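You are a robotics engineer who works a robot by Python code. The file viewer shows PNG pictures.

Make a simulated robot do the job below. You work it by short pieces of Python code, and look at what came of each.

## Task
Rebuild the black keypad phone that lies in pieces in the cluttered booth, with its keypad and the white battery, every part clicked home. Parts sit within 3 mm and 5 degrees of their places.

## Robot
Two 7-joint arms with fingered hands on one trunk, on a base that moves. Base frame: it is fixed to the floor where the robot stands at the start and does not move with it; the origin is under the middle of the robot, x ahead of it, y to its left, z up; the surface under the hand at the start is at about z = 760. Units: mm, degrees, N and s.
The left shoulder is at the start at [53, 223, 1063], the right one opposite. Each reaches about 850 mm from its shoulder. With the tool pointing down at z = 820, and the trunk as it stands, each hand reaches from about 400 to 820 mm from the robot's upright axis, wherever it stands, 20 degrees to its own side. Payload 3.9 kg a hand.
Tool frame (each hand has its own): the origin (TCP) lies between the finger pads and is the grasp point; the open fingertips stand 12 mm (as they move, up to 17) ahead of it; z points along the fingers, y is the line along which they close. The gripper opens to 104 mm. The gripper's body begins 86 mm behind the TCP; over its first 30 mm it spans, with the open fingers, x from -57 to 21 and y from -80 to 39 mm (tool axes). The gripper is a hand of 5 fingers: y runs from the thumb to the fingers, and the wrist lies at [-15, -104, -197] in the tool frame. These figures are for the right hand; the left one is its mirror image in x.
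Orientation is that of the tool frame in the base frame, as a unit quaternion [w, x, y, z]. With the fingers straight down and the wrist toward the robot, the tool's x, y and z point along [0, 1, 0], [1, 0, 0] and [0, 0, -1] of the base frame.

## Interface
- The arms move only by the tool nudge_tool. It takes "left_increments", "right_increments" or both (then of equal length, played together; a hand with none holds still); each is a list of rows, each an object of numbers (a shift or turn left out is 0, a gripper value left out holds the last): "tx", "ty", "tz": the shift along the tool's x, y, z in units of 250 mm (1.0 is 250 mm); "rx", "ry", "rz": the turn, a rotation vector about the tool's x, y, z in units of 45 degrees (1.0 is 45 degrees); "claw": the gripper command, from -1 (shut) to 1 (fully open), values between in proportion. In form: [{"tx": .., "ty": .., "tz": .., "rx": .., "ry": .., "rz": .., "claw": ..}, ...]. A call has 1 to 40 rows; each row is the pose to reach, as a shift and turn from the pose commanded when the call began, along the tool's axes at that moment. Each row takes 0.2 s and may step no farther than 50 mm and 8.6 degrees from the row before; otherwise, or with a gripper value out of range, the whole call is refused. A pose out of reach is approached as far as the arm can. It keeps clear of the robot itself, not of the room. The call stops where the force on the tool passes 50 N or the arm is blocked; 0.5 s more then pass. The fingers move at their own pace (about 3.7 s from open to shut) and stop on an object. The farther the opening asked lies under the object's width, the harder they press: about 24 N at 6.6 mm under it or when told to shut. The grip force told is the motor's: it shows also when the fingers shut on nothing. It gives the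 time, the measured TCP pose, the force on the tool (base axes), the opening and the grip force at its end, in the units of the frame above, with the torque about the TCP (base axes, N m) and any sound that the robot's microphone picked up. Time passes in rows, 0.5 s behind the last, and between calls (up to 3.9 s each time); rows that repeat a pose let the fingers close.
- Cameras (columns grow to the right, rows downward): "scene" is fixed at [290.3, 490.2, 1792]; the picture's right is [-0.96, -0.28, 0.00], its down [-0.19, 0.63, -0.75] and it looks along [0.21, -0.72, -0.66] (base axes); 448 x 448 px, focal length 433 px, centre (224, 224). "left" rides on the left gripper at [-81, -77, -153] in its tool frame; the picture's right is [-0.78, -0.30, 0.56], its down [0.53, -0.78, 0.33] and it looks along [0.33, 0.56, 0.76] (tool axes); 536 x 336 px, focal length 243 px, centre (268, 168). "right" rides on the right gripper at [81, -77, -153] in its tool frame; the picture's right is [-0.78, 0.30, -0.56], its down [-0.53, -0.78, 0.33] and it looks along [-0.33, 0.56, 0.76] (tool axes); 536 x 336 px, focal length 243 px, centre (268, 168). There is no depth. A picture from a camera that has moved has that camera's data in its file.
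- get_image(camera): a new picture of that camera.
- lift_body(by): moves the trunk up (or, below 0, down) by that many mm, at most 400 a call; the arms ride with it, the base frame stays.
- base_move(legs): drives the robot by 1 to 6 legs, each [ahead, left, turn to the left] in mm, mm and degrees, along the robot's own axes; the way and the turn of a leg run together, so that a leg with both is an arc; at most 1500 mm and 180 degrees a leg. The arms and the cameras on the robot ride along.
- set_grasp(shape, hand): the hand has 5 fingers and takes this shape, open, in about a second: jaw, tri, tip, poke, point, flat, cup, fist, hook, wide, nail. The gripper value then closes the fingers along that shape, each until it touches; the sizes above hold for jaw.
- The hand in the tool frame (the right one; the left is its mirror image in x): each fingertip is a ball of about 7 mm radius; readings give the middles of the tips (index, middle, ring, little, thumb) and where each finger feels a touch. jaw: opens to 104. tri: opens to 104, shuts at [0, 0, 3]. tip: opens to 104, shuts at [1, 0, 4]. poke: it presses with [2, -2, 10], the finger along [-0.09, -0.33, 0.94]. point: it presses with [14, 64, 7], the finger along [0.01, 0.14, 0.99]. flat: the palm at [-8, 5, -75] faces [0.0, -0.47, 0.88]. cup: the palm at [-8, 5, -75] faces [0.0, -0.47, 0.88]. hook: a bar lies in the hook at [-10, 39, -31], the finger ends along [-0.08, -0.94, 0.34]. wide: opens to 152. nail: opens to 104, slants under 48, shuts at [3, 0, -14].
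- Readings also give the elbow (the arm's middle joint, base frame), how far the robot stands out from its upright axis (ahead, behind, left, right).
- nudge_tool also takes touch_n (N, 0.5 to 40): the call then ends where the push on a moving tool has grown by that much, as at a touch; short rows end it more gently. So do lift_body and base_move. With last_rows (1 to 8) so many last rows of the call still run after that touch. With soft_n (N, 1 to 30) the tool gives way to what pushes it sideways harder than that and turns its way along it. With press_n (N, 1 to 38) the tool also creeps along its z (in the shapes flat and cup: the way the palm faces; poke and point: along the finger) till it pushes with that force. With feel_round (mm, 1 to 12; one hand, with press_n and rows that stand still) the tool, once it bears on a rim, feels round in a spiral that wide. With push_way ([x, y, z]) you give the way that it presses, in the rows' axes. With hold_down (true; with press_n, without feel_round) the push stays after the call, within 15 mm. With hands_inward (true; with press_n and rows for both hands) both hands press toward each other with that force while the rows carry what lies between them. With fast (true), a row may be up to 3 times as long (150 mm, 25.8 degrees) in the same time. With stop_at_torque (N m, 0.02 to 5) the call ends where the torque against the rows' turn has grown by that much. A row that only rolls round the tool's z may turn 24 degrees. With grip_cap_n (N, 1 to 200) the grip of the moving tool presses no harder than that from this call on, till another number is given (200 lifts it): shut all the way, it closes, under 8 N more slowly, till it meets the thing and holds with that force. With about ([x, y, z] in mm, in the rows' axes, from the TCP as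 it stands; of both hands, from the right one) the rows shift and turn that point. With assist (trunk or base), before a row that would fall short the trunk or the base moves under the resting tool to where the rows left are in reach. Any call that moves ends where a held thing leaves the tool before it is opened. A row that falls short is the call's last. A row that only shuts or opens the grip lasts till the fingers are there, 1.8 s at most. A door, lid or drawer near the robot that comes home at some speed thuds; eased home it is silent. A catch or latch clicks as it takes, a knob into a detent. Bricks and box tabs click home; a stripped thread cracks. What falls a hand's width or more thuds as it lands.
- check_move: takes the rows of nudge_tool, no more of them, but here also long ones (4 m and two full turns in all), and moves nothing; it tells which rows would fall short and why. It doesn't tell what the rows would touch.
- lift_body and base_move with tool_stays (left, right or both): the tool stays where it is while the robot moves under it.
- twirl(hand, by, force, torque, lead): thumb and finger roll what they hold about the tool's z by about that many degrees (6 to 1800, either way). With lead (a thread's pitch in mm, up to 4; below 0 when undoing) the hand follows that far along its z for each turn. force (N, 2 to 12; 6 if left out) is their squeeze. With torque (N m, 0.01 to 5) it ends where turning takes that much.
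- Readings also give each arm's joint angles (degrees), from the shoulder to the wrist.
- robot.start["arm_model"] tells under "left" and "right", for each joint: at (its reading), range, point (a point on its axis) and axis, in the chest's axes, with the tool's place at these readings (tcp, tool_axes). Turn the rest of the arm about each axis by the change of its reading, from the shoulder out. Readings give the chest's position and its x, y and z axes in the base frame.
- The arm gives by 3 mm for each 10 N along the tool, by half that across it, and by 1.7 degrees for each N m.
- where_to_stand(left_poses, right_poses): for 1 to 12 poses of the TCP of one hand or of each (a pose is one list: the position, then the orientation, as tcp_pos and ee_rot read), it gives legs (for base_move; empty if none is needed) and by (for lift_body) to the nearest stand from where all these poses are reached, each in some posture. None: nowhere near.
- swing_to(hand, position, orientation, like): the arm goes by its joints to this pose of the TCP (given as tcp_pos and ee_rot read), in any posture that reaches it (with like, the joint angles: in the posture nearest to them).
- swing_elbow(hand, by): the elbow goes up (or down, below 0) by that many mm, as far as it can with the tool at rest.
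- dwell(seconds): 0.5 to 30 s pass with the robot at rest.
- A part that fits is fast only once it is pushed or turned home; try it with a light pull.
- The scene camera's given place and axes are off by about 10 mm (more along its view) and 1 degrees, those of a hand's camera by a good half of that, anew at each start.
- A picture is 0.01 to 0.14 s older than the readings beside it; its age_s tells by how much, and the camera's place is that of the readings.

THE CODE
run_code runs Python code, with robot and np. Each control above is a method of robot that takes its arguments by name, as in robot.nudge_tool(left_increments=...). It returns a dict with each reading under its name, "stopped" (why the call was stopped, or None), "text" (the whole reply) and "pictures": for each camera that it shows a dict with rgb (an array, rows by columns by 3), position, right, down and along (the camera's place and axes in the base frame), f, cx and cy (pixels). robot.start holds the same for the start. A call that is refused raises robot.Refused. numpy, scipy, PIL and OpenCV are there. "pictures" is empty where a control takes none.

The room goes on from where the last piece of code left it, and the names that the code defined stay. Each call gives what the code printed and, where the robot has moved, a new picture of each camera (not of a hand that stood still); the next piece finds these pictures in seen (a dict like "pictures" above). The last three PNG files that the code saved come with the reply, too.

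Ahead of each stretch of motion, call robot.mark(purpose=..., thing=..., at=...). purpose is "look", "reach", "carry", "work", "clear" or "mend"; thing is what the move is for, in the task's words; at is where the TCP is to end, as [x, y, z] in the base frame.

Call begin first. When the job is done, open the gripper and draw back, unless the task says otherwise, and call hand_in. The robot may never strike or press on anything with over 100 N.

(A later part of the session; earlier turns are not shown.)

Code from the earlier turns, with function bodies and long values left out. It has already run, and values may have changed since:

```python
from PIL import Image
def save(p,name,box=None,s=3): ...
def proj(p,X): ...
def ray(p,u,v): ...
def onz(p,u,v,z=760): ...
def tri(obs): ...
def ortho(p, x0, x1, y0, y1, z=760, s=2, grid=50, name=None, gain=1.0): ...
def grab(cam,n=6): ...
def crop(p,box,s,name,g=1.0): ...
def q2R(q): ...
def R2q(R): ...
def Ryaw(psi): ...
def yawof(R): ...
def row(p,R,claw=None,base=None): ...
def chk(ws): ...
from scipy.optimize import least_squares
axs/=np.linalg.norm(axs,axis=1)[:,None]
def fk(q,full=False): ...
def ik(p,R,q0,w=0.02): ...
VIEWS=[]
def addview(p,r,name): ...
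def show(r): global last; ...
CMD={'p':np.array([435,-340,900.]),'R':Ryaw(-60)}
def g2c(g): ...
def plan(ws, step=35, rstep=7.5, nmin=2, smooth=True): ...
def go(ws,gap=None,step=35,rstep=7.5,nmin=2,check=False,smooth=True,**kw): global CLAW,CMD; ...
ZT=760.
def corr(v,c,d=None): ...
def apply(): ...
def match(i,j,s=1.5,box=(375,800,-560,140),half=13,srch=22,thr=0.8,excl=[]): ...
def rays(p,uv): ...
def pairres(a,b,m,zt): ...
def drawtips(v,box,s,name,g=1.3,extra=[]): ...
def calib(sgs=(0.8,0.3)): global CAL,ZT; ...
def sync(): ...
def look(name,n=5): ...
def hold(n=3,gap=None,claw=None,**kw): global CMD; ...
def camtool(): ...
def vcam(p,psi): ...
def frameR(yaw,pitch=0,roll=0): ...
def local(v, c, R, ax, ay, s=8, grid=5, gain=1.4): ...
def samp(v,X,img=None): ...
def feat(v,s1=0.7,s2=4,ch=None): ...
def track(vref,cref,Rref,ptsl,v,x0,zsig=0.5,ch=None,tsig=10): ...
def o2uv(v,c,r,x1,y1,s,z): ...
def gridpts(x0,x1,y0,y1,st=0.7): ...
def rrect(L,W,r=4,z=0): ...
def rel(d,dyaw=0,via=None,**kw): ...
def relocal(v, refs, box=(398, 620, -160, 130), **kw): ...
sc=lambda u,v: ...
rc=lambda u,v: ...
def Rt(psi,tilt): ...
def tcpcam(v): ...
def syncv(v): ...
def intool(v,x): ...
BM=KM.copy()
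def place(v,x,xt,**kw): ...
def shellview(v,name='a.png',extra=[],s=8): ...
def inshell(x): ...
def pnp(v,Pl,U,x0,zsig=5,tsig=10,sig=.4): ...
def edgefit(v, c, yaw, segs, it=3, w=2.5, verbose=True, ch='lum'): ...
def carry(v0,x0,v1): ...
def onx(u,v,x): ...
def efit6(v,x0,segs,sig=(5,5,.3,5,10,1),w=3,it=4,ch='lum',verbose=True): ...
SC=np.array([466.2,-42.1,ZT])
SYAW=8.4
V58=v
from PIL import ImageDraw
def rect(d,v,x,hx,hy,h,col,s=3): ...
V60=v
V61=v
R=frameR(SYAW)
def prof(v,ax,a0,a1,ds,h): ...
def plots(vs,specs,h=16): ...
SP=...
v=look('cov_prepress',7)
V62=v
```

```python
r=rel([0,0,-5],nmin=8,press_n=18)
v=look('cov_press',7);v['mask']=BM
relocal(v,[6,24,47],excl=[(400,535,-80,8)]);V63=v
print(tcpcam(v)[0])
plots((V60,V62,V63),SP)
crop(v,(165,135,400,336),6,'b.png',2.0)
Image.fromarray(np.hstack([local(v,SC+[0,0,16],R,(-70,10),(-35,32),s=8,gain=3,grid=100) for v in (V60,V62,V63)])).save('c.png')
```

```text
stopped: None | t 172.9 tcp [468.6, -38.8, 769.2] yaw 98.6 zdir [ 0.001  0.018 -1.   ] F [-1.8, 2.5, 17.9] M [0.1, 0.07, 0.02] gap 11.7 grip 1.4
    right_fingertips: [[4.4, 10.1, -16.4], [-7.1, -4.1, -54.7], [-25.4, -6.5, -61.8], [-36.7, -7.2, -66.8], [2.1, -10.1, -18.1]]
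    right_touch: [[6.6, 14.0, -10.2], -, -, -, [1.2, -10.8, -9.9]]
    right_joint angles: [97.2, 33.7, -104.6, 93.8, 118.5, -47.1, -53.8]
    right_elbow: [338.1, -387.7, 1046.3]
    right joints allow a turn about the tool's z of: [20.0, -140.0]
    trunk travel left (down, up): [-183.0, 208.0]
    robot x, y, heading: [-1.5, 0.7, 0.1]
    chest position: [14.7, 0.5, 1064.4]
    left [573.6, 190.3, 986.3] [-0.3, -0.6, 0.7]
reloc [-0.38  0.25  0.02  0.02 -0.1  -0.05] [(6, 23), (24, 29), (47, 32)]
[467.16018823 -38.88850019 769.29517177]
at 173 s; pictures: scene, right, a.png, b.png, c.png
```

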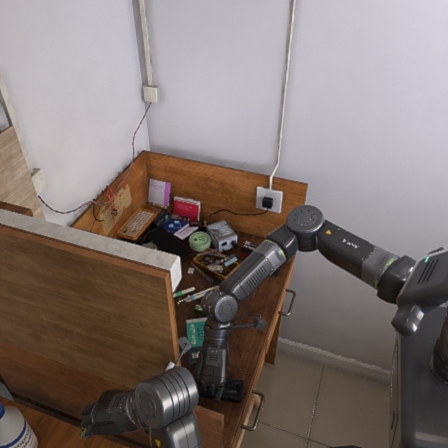

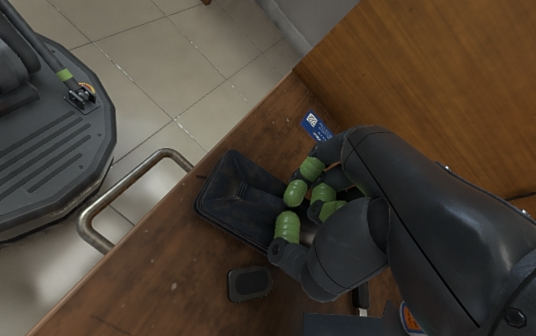

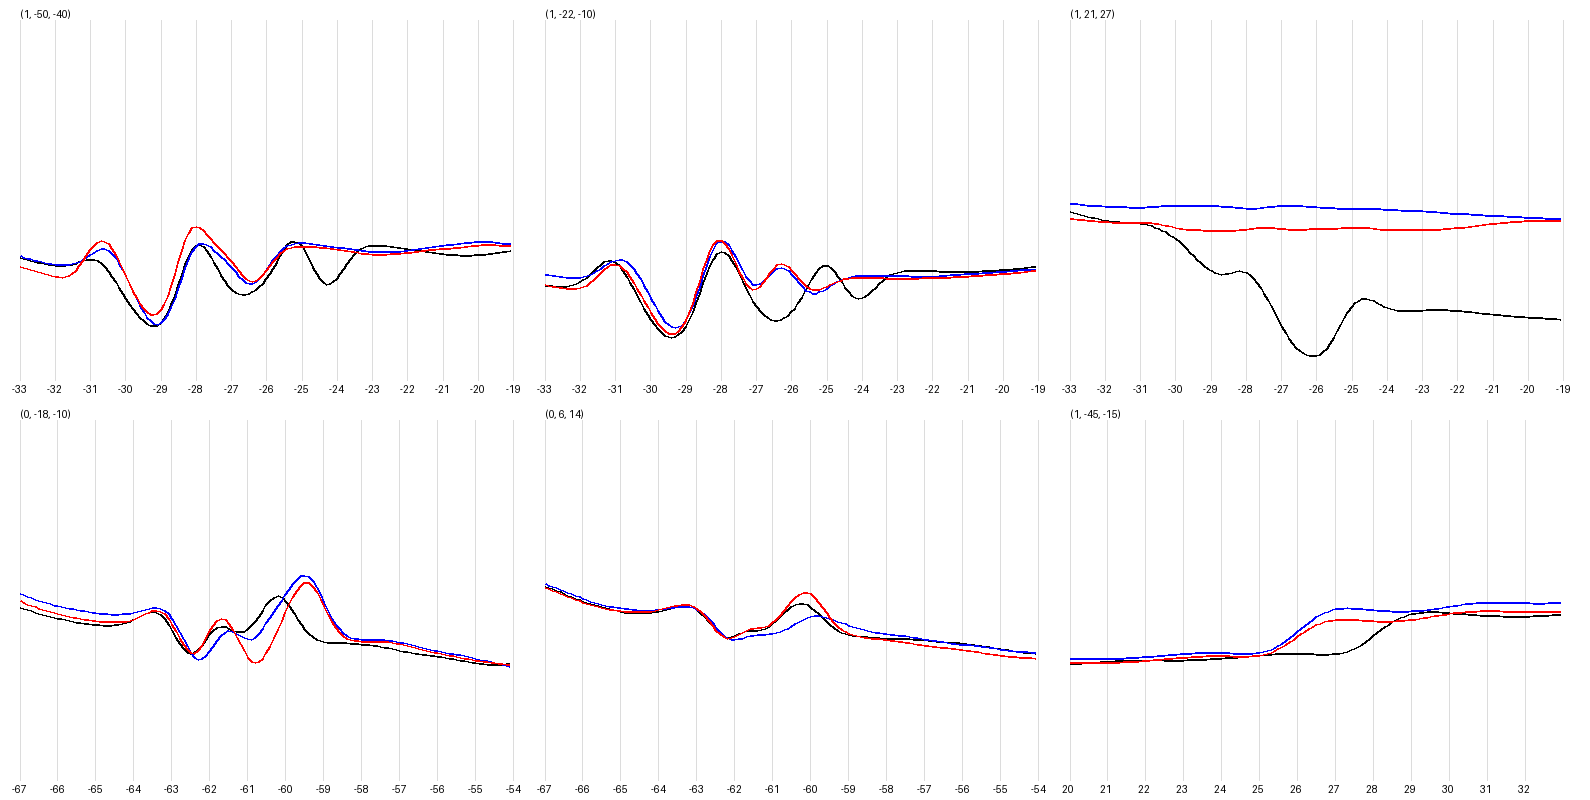

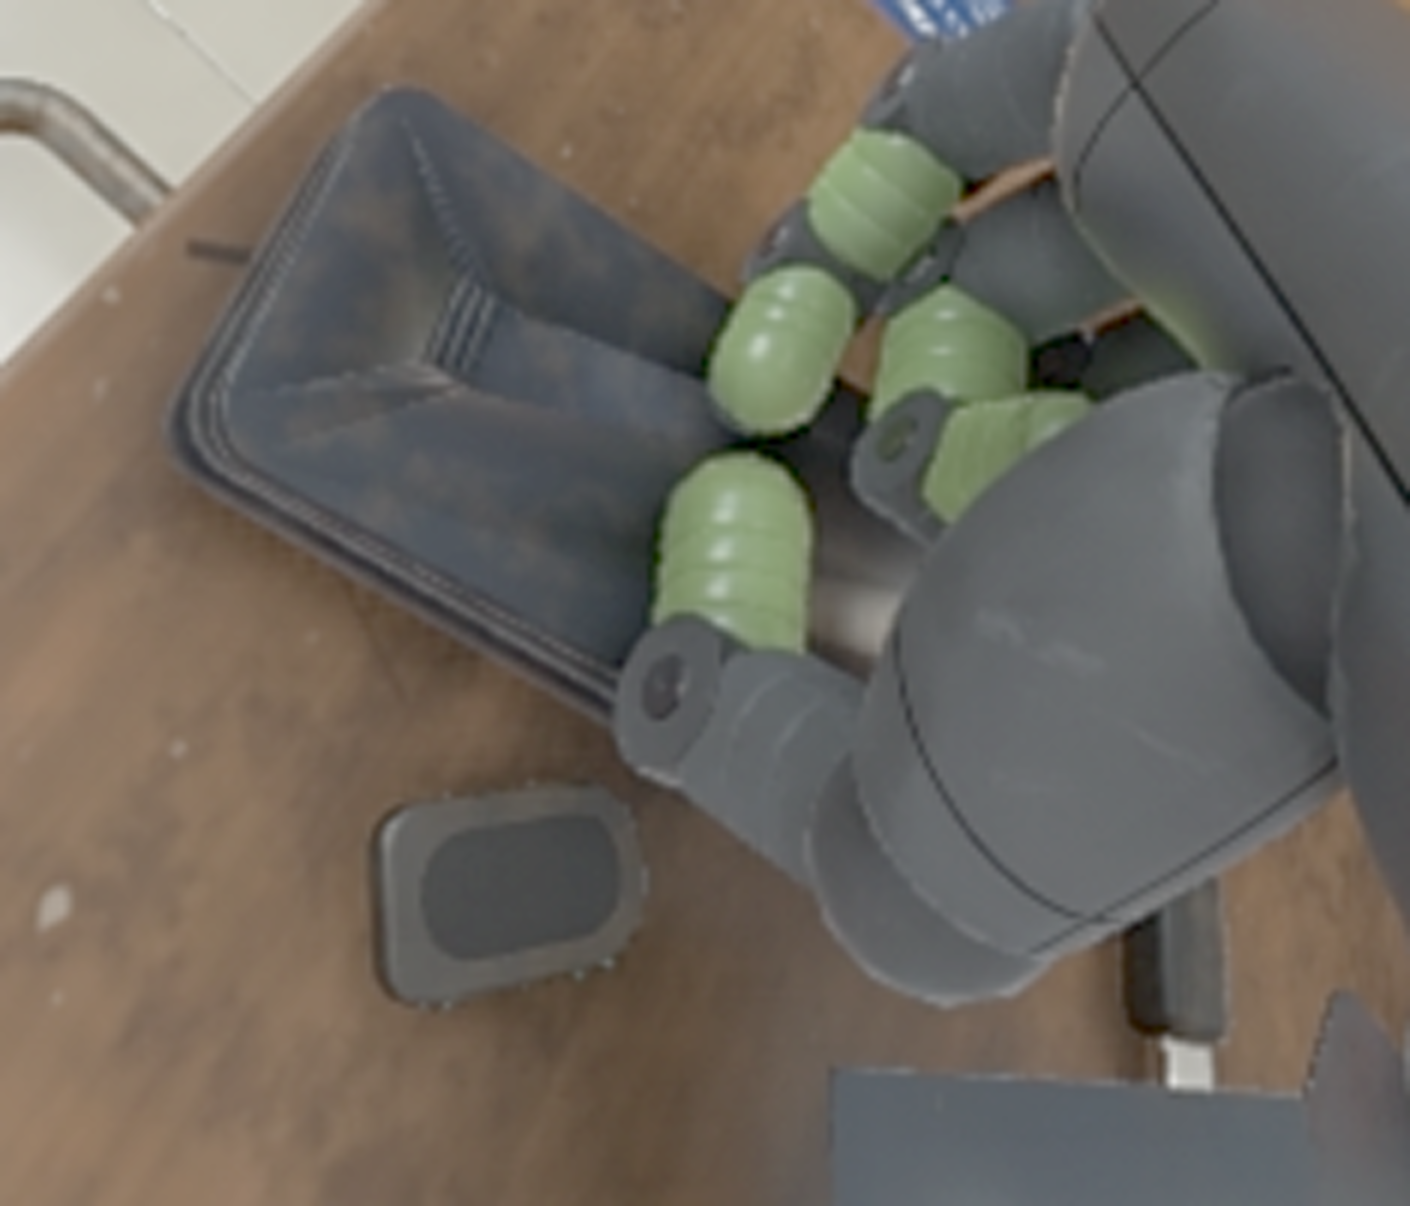

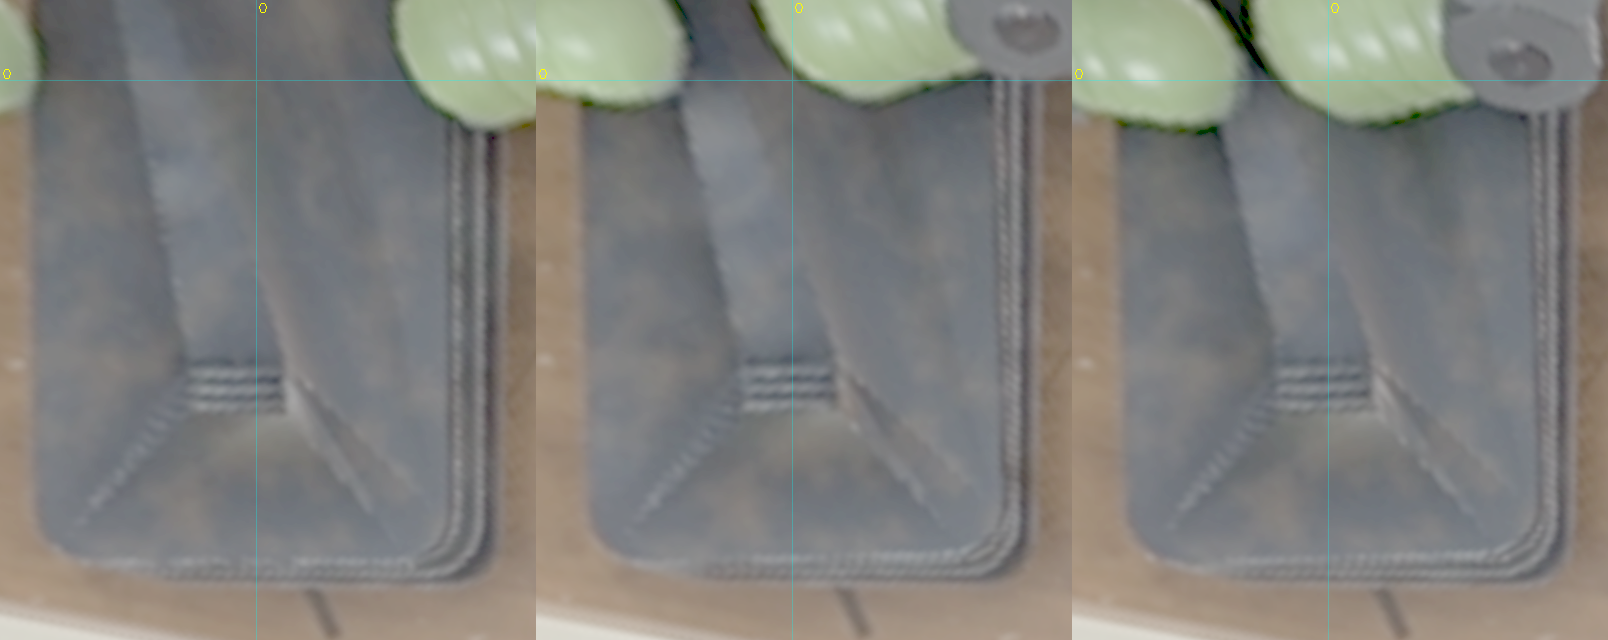

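```python
robot.mark(purpose="work",thing="back cover",at=[467,-43,771])
r=rel([0,0,11],nmin=3)
r=hold(1,gap=53)
v=look('cov_open',7);v['mask']=BM
relocal(v,[6,24,47],excl=[(400,535,-80,8)]);V64=v
print(tcpcam(v)[0],CMD['p'])
plots((V60,V63,V64),SP)
crop(v,(165,135,400,336),6,'b.png',2.0)
Image.fromarray(np.hstack([local(v,SC+[0,0,16],R,(-70,45),(-35,32),s=8,gain=3,grid=100) for v in (V60,V61,V64)])).save('c.png')
```

```text
stopped: None | t 173.8 tcp [467.6, -41.8, 771.4] yaw 98.6 zdir [-0.001  0.012 -1.   ] F [0.6, 0.4, 1.9] M [0.02, 0.0, -0.01] gap 10.7 grip 0.7
    right_fingertips: [[2.1, 13.0, -13.9], [-8.7, -4.4, -49.2], [-25.5, -5.7, -57.0], [-36.7, -7.9, -62.3], [2.0, -11.7, -15.0]]
    right_touch: [[6.1, 15.8, -7.0], -, -, -, [2.5, -12.1, -7.7]]
    right_joint angles: [97.8, 34.1, -104.5, 94.5, 118.1, -47.7, -53.1]
    right_elbow: [336.7, -392.0, 1049.6]
    right joints allow a turn about the tool's z of: [20.0, -140.0]
    trunk travel left (down, up): [-183.0, 208.0]
    robot x, y, heading: [-1.5, 0.7, 0.1]
    chest position: [17.5, 0.7, 1065.3]
    left [574.0, 189.7, 985.7] [1.1, -0.4, 0.0]
stopped: None | t 175.1 tcp [468.1, -40.2, 775.5] yaw 98.7 zdir [ 0.004  0.004 -1.   ] F [-1.0, 2.4, 10.0] M [-0.34, -0.1, 0.0] gap 51.6 grip 0.1
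    right_mean force: [-0.1, 1.31, 6.89]
    right_fingertips: [[-0.4, 34.6, -9.9], [-10.0, -3.6, -47.2], [-24.0, -6.5, -55.7], [-36.2, -7.2, -61.7], [-1.1, -37.2, -11.8]]
    right_touch: [-, -, -, -, [-5.2, -33.0, -4.3]]
    right_joint angles: [98.3, 33.9, -104.7, 94.6, 117.8, -47.8, -52.5]
    right_elbow: [338.9, -388.4, 1050.6]
    right joints allow a turn about the tool's z of: [20.0, -140.0]
    trunk travel left (down, up): [-183.0, 208.0]
    robot x, y, heading: [-1.5, 0.7, 0.1]
    chest position: [17.1, -0.8, 1065.5]
    left [574.0, 189.6, 985.4] [0.2, 0.4, -0.5]
reloc [ 0.65  0.57 -1.25 -0.06  0.11 -0.09] [(6, 21), (24, 26), (47, 32)]
[467.15183421 -40.84238542 775.52893874] [468.6 -38.8 780.2]
at 175 s; pictures: scene, right, a.png, b.png, c.png
```

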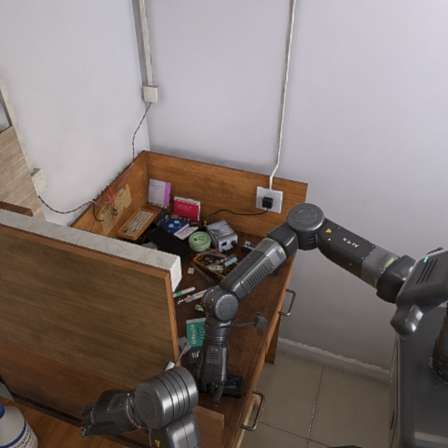

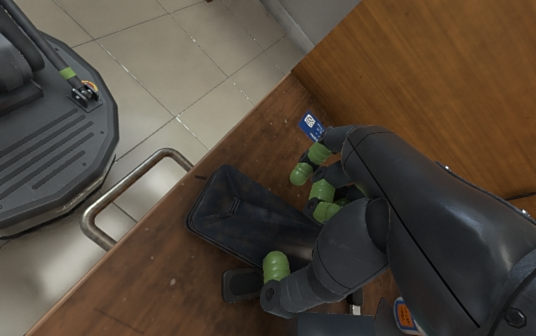

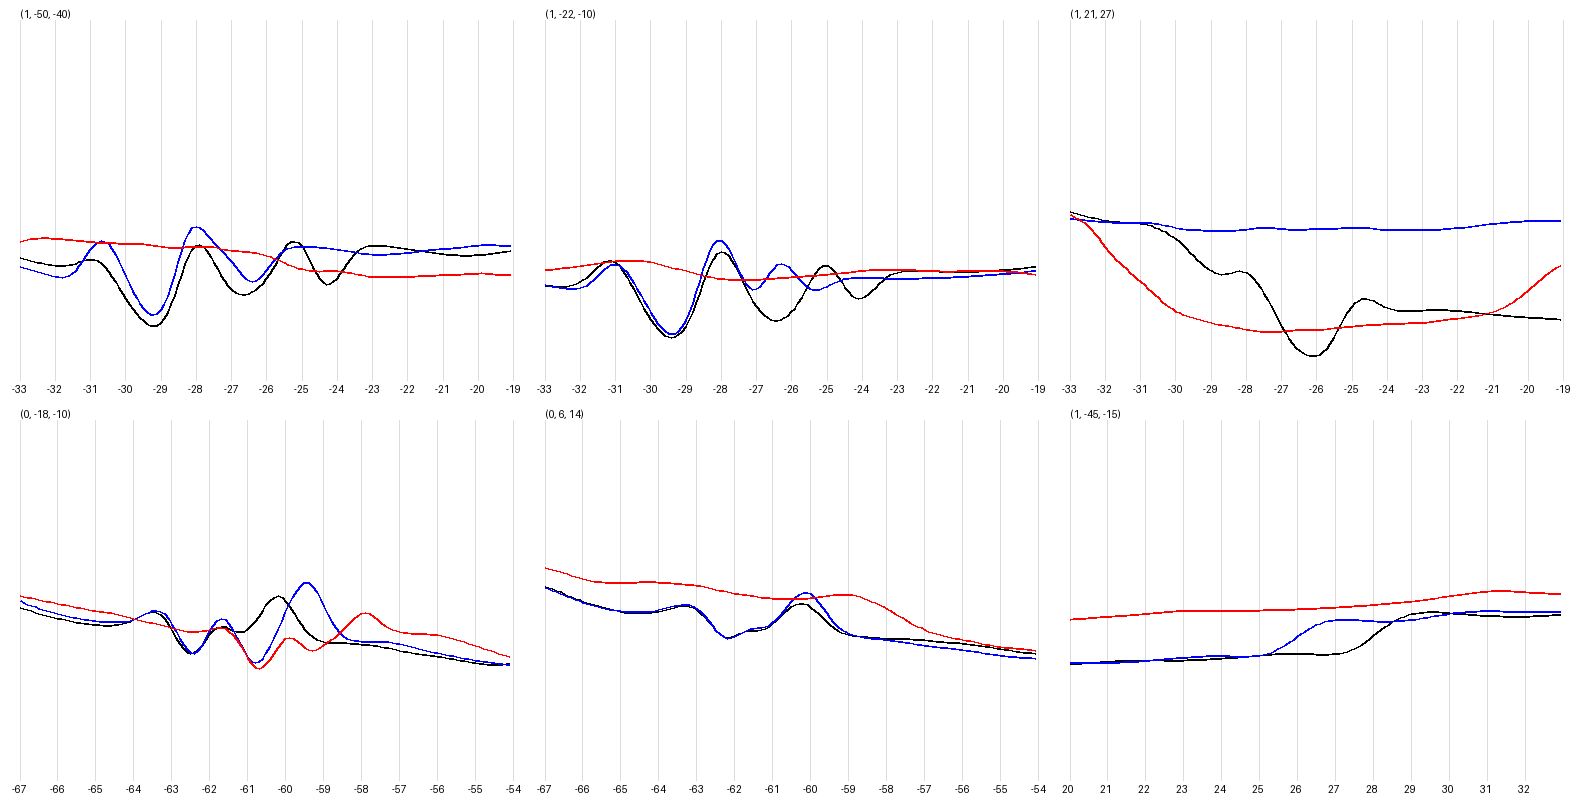

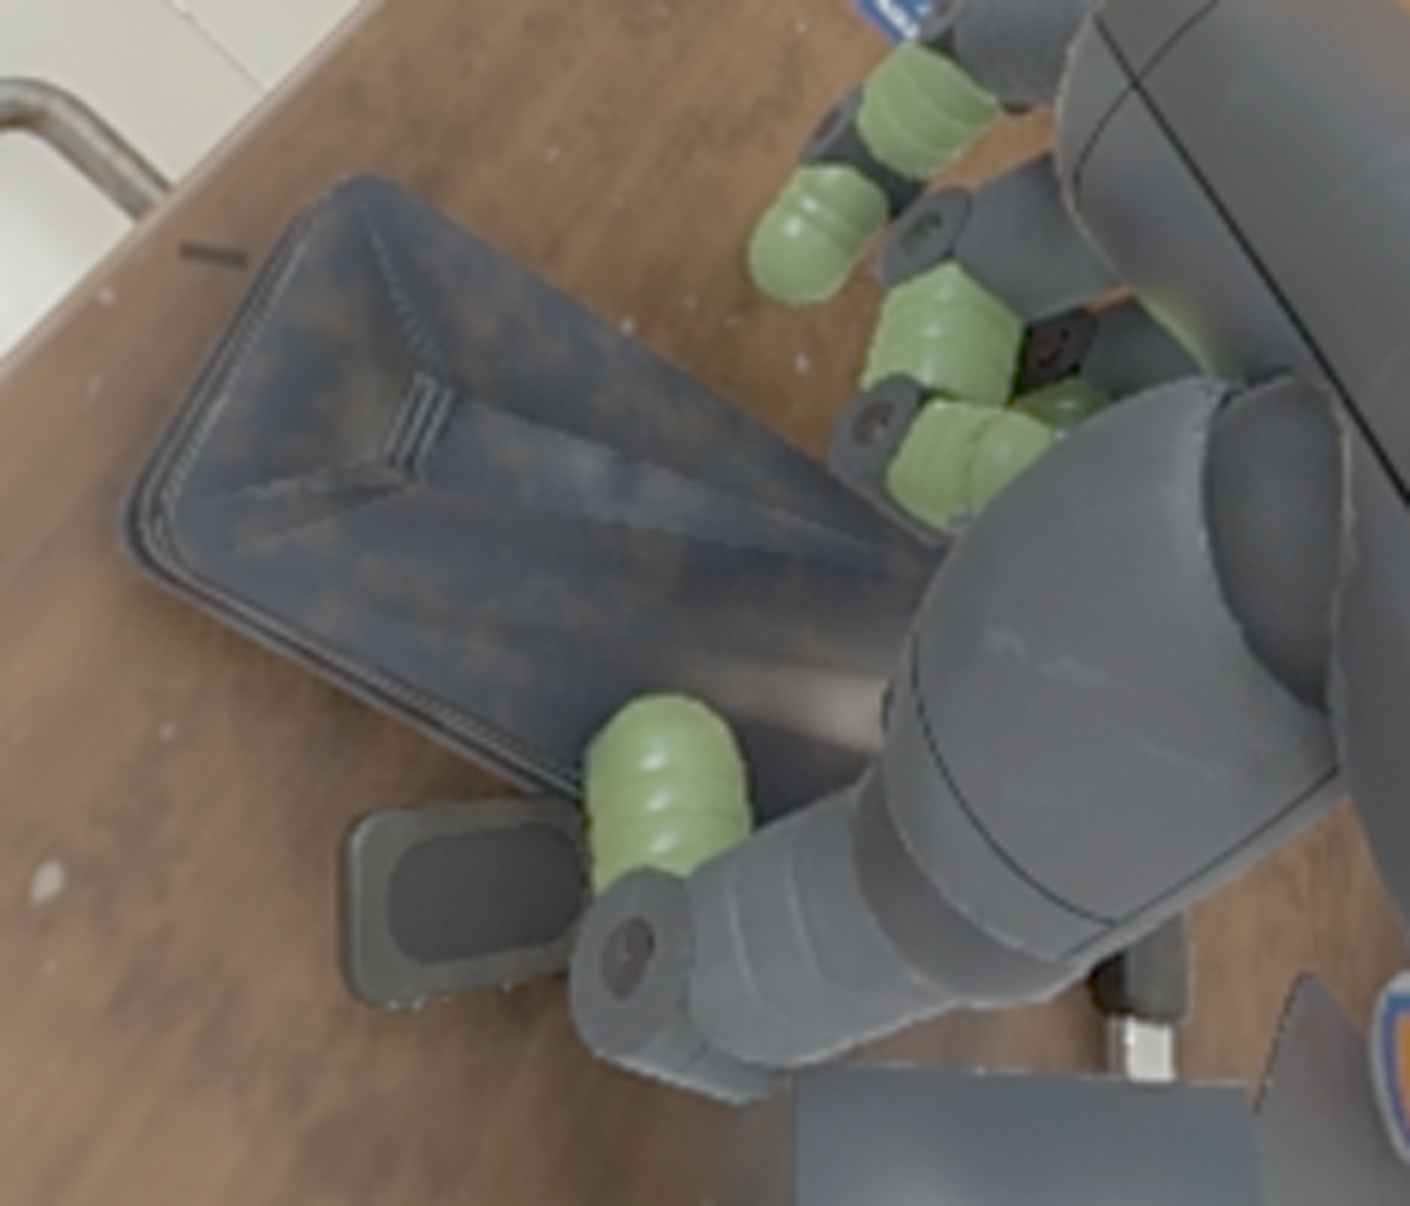

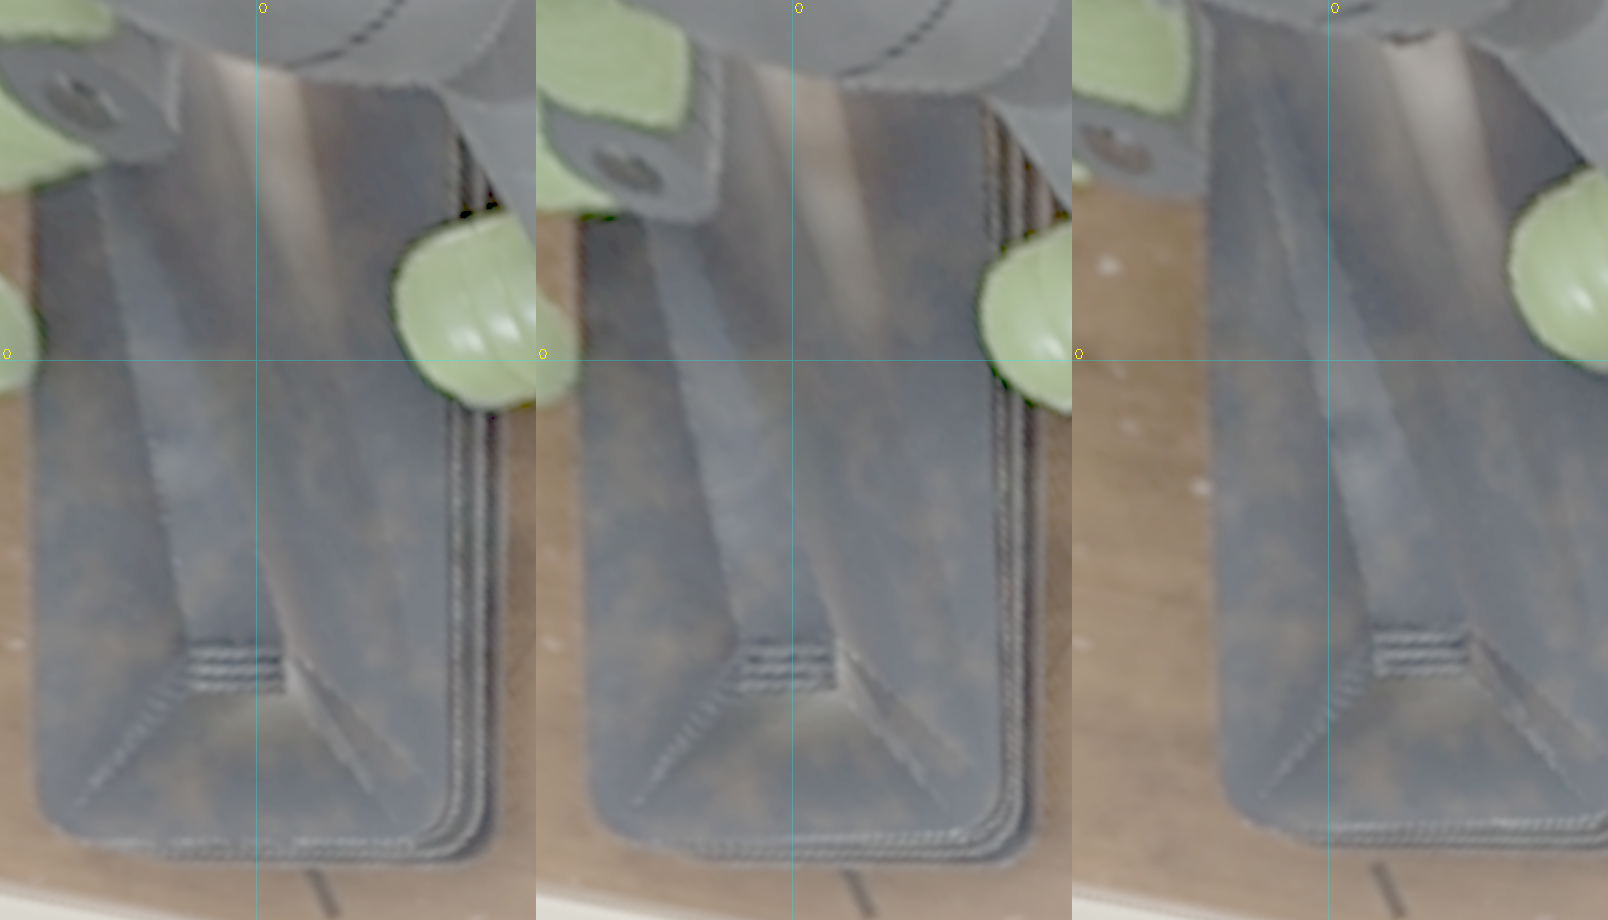

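```python
SC0=SC.copy();SY0=SYAW
# track the shell's own rim line and the cover's lines separately
def lines(v,c,yaw,h=16):
    R=frameR(yaw);img=np.array(v['rgb']).astype(np.float32).mean(2)
    X,Y=np.meshgrid(np.arange(-66,-3,.4),np.arange(-33,29,.4),indexing='ij')
    P=np.stack([X,Y,np.full_like(X,h)],-1).reshape(-1,3)
    return samp(v,c+P@R.T,img).reshape(X.shape),X,Y
from scipy.ndimage import gaussian_filter
hp=lambda a:(lambda b:gaussian_filter(b,.8)-gaussian_filter(b,4))(np.log(8+a))
A,X,Y=lines(V62,SC0,SY0);A=hp(A)
mcov=(X>-60.5)&(Y>-26)&(Y<27.5);mshell=((Y<-27.5)&(Y>-31.5)&(X>-62))|((X<-61.2)&(X>-64.5)&(Y<12)&(Y>-28))
for nm,m in(('cover',mcov),('shell',mshell)):
    best=[]
    for dx in np.arange(0,3.1,1):
        for dy in np.arange(-13,-9.9,1):
            s=least_squares(lambda u:(hp(lines(V64,SC0+frameR(SY0)@[u[0],u[1],0],SY0+u[2])[0])-A)[m],[dx,dy,0.],diff_step=None,x_scale=1,max_nfev=12,method='trf');best.append((s.cost,s.x))
    best.sort(key=lambda t:t[0]);print(nm,[(round(c,2),x.round(2)) for c,x in best[:2]])
u=best[0][1];SC=SC0+frameR(SY0)@[u[0],u[1],0];SYAW=SY0+u[2];R=frameR(SYAW);print(SC,SYAW)
Image.fromarray(np.hstack([ortho(v,395,560,-150,10,z=ZT+2,s=5,grid=20,gain=2) for v in (V58,V64)])).save('b.png')
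Image.fromarray(np.hstack([local(V62,SC0+[0,0,16],frameR(SY0),(-70,20),(-38,32),s=10,gain=3,grid=100),local(V64,SC+[0,0,16],R,(-70,20),(-38,32),s=10,gain=3,grid=100)])).save('c.png')
```

```text
cover [(np.float32(11.78), array([  1.78, -12.09,  -0.17])), (np.float32(11.78), array([  1.78, -12.09,  -0.17]))]
shell [(np.float32(14.41), array([  1.46, -10.75,   0.02])), (np.float32(14.41), array([  1.46, -10.75,   0.02]))]
[469.21863576 -52.52229459 760.01473409] 8.418653430787518
at 175 s; pictures: b.png, c.png
```

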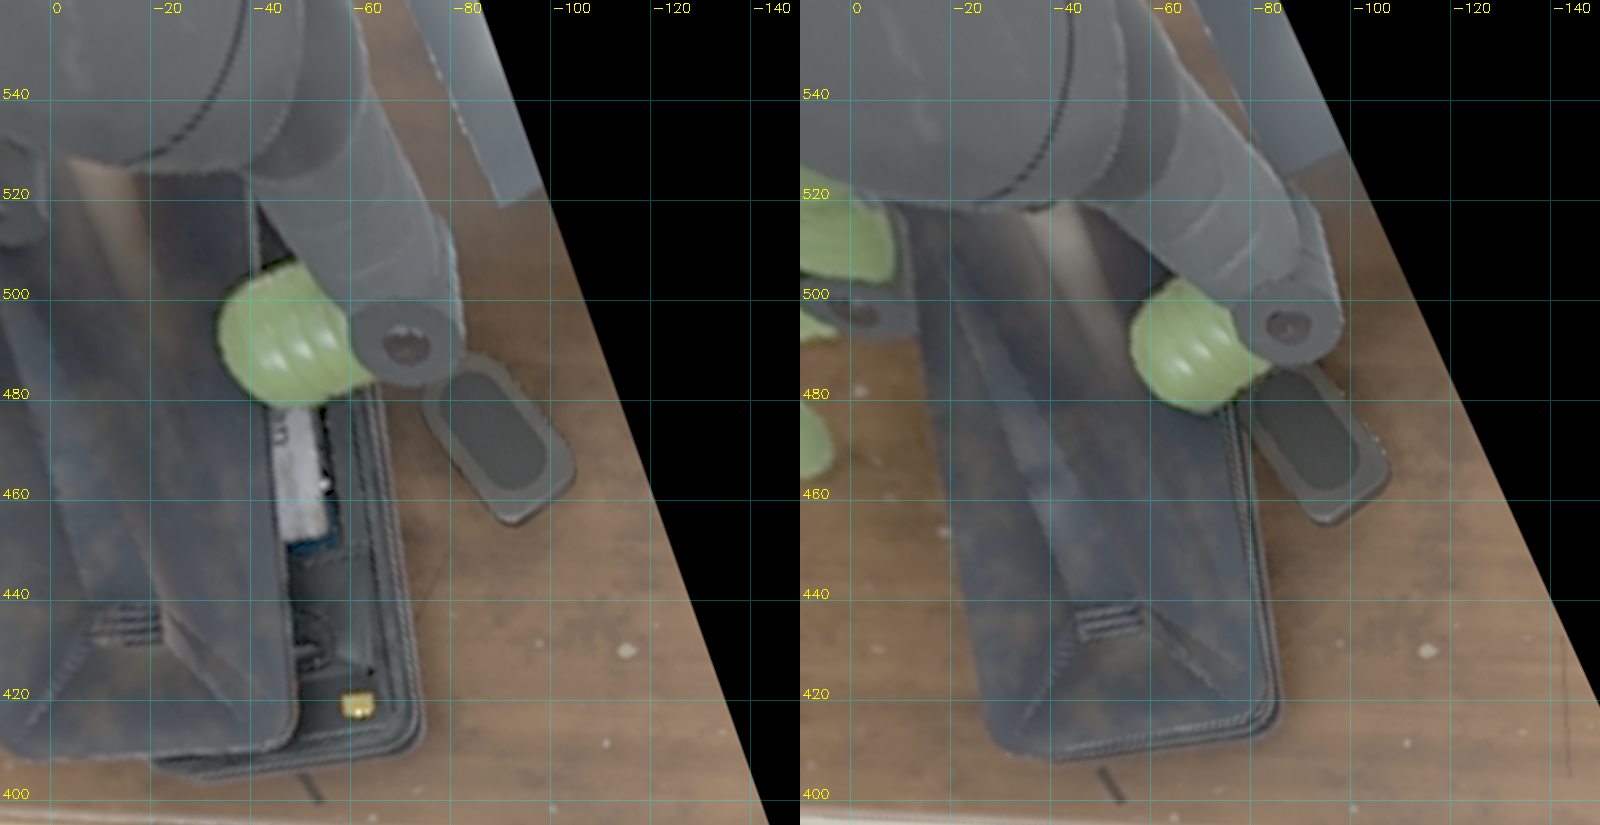

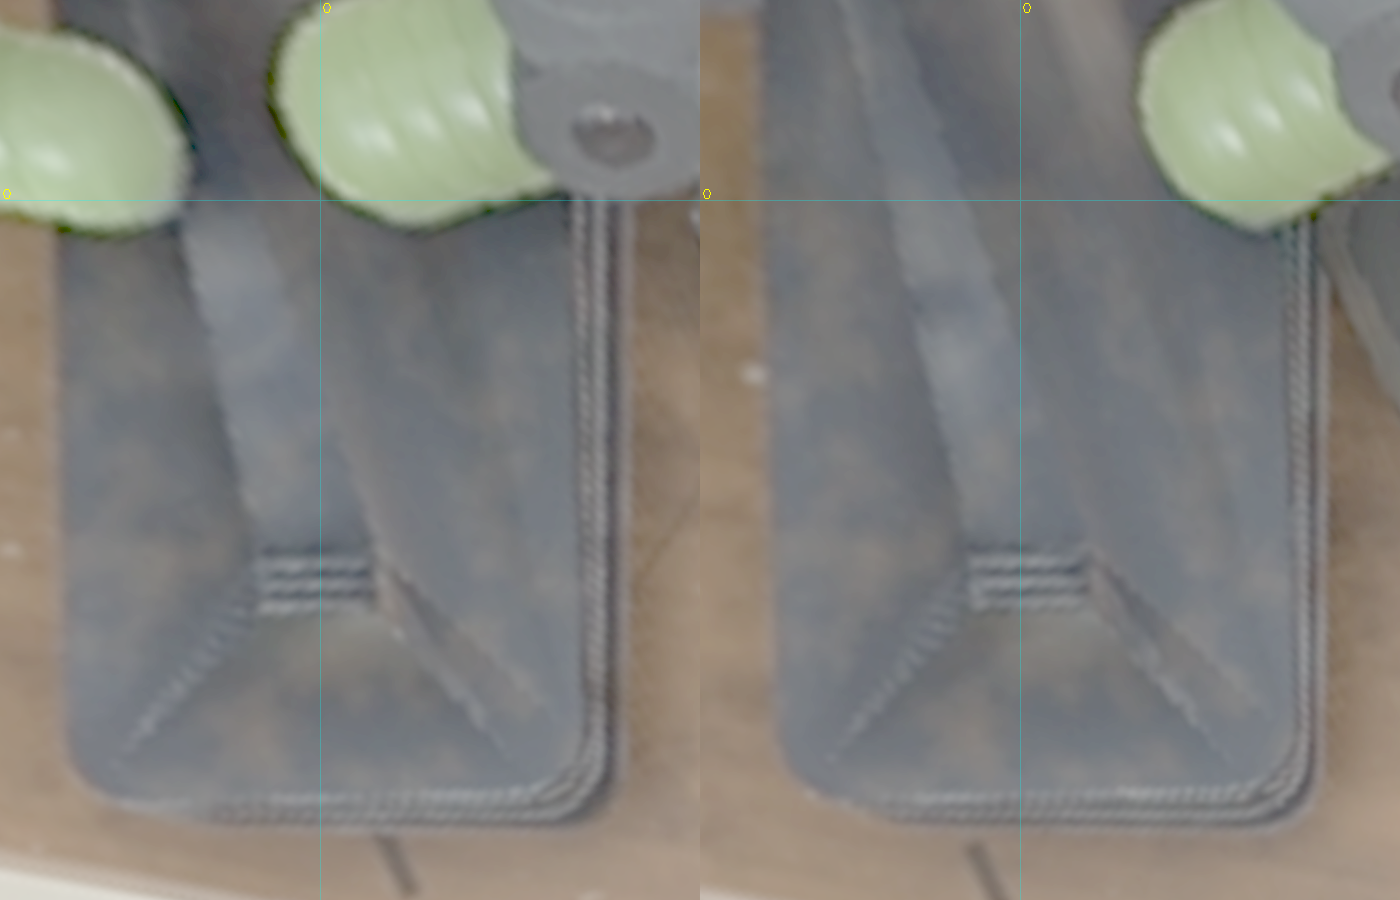

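```python
SC=SC0+frameR(SY0)@[1.7,-12.0,0];SYAW=8.6;R=frameR(SYAW)
G=SC+R@[-24,-0.8,0]
robot.mark(purpose="work",thing="back cover",at=[round(G[0]),round(G[1]),772])
CMD['p']=np.array([467.3,-42.0,771.0])
r=go([(CMD['p']+[0,0,15],CMD['R']),(np.array([452,-46,787.]),CMD['R']),(np.array([G[0],G[1],783.]),Rt(99.3,0.8))],step=10,smooth=False)
v=look('cov_prepull',7);v['mask']=BM
relocal(v,[6,24,47],excl=[(400,535,-110,8)]);V65=v
print(tcpcam(v)[0],G)
crop(v,(165,135,420,336),6,'a.png',2.0)
Image.fromarray(np.hstack([local(w,SC+[0,0,16],R,(-70,40),(-38,38),s=9,gain=3,grid=25) for w in (V64,V65)])).save('b.png')
print([(i,w.get('name')) for i,w in enumerate(VIEWS)])
```

```text
stopped: None | t 176.6 tcp [447.3, -60.0, 781.4] yaw 99.1 zdir [-0.001  0.012 -1.   ] F [0.0, -0.1, 0.8] M [0.05, -0.03, 0.03] gap 53.6 grip 0.1
    right_fingertips: [[-0.4, 34.6, -9.9], [-10.0, -3.6, -47.2], [-24.0, -6.5, -55.7], [-36.2, -7.2, -61.7], [-0.5, -34.3, -11.2]]
    right_joint angles: [99.0, 38.6, -104.4, 100.8, 116.4, -47.9, -51.1]
    right_elbow: [322.9, -413.7, 1055.4]
    right joints allow a turn about the tool's z of: [20.0, -150.0]
    trunk travel left (down, up): [-183.0, 208.0]
    robot x, y, heading: [-1.5, 0.7, 0.1]
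    chest position: [17.1, 0.3, 1065.6]
    left [573.1, 189.1, 987.3] [0.8, 0.2, -0.9]
reloc [-0.09  0.03 -0.07  0.02 -0.01  0.02] [(6, 8), (24, 13), (47, 15)]
[446.01354929 -59.16781573 782.17829752] [446.02423444 -58.10278019 760.01473409]
[(0, 'start'), (1, 'k1'), (2, 'k2'), (3, 'k3'), (4, 'k4'), (5, 'k5'), (6, 's1'), (7, 's2'), (8, 's3'), (9, 's4'), (10, 's5'), (11, 's6'), (12, 's7'), (13, 's8'), (14, 'b1'), (15, 'b2'), (16, 'b3'), (17, 'b4'), (18, 'b5'), (19, 'b6'), (20, 'b7'), (21, 'b8'), (22, 'b9'), (23, 'b10'), (24, 'b11'), (25, 'b12'), (26, 'b13'), (27, 'b14'), (28, 'b15'), (29, 'b16'), (30, 'b17'), (31, 'f1'), (32, 'f2'), (33, 'f3'), (34, 'f4'), (35, 'f5'), (36, 'f6'), (37, 'f7'), (38, 'f8'), (39, 'f9'), (40, 'f10'), (41, 'f11'), (42, 'f12'), (43, 'f13'), (44, 't1'), (45, 't2'), (46, 't3'), (47, 't4'), (48, 't5'), (49, 't6'), (50, 't7'), (51, 't8'), (52, 't9'), (53, 'c1'), (54, 'c2'), (55, 'c3'), (56, 'c4'), (57, 'c5'), (58, 'cov_hover'), (59, 'cov_low'), (60, 'cov_down'), (61, 'cov_rel'), (62, 'cov_prepress'), (63, 'cov_press'), (64, 'cov_open'), (65, 'cov_prepull')]
at 177 s; pictures: scene, right, a.png, b.png
```

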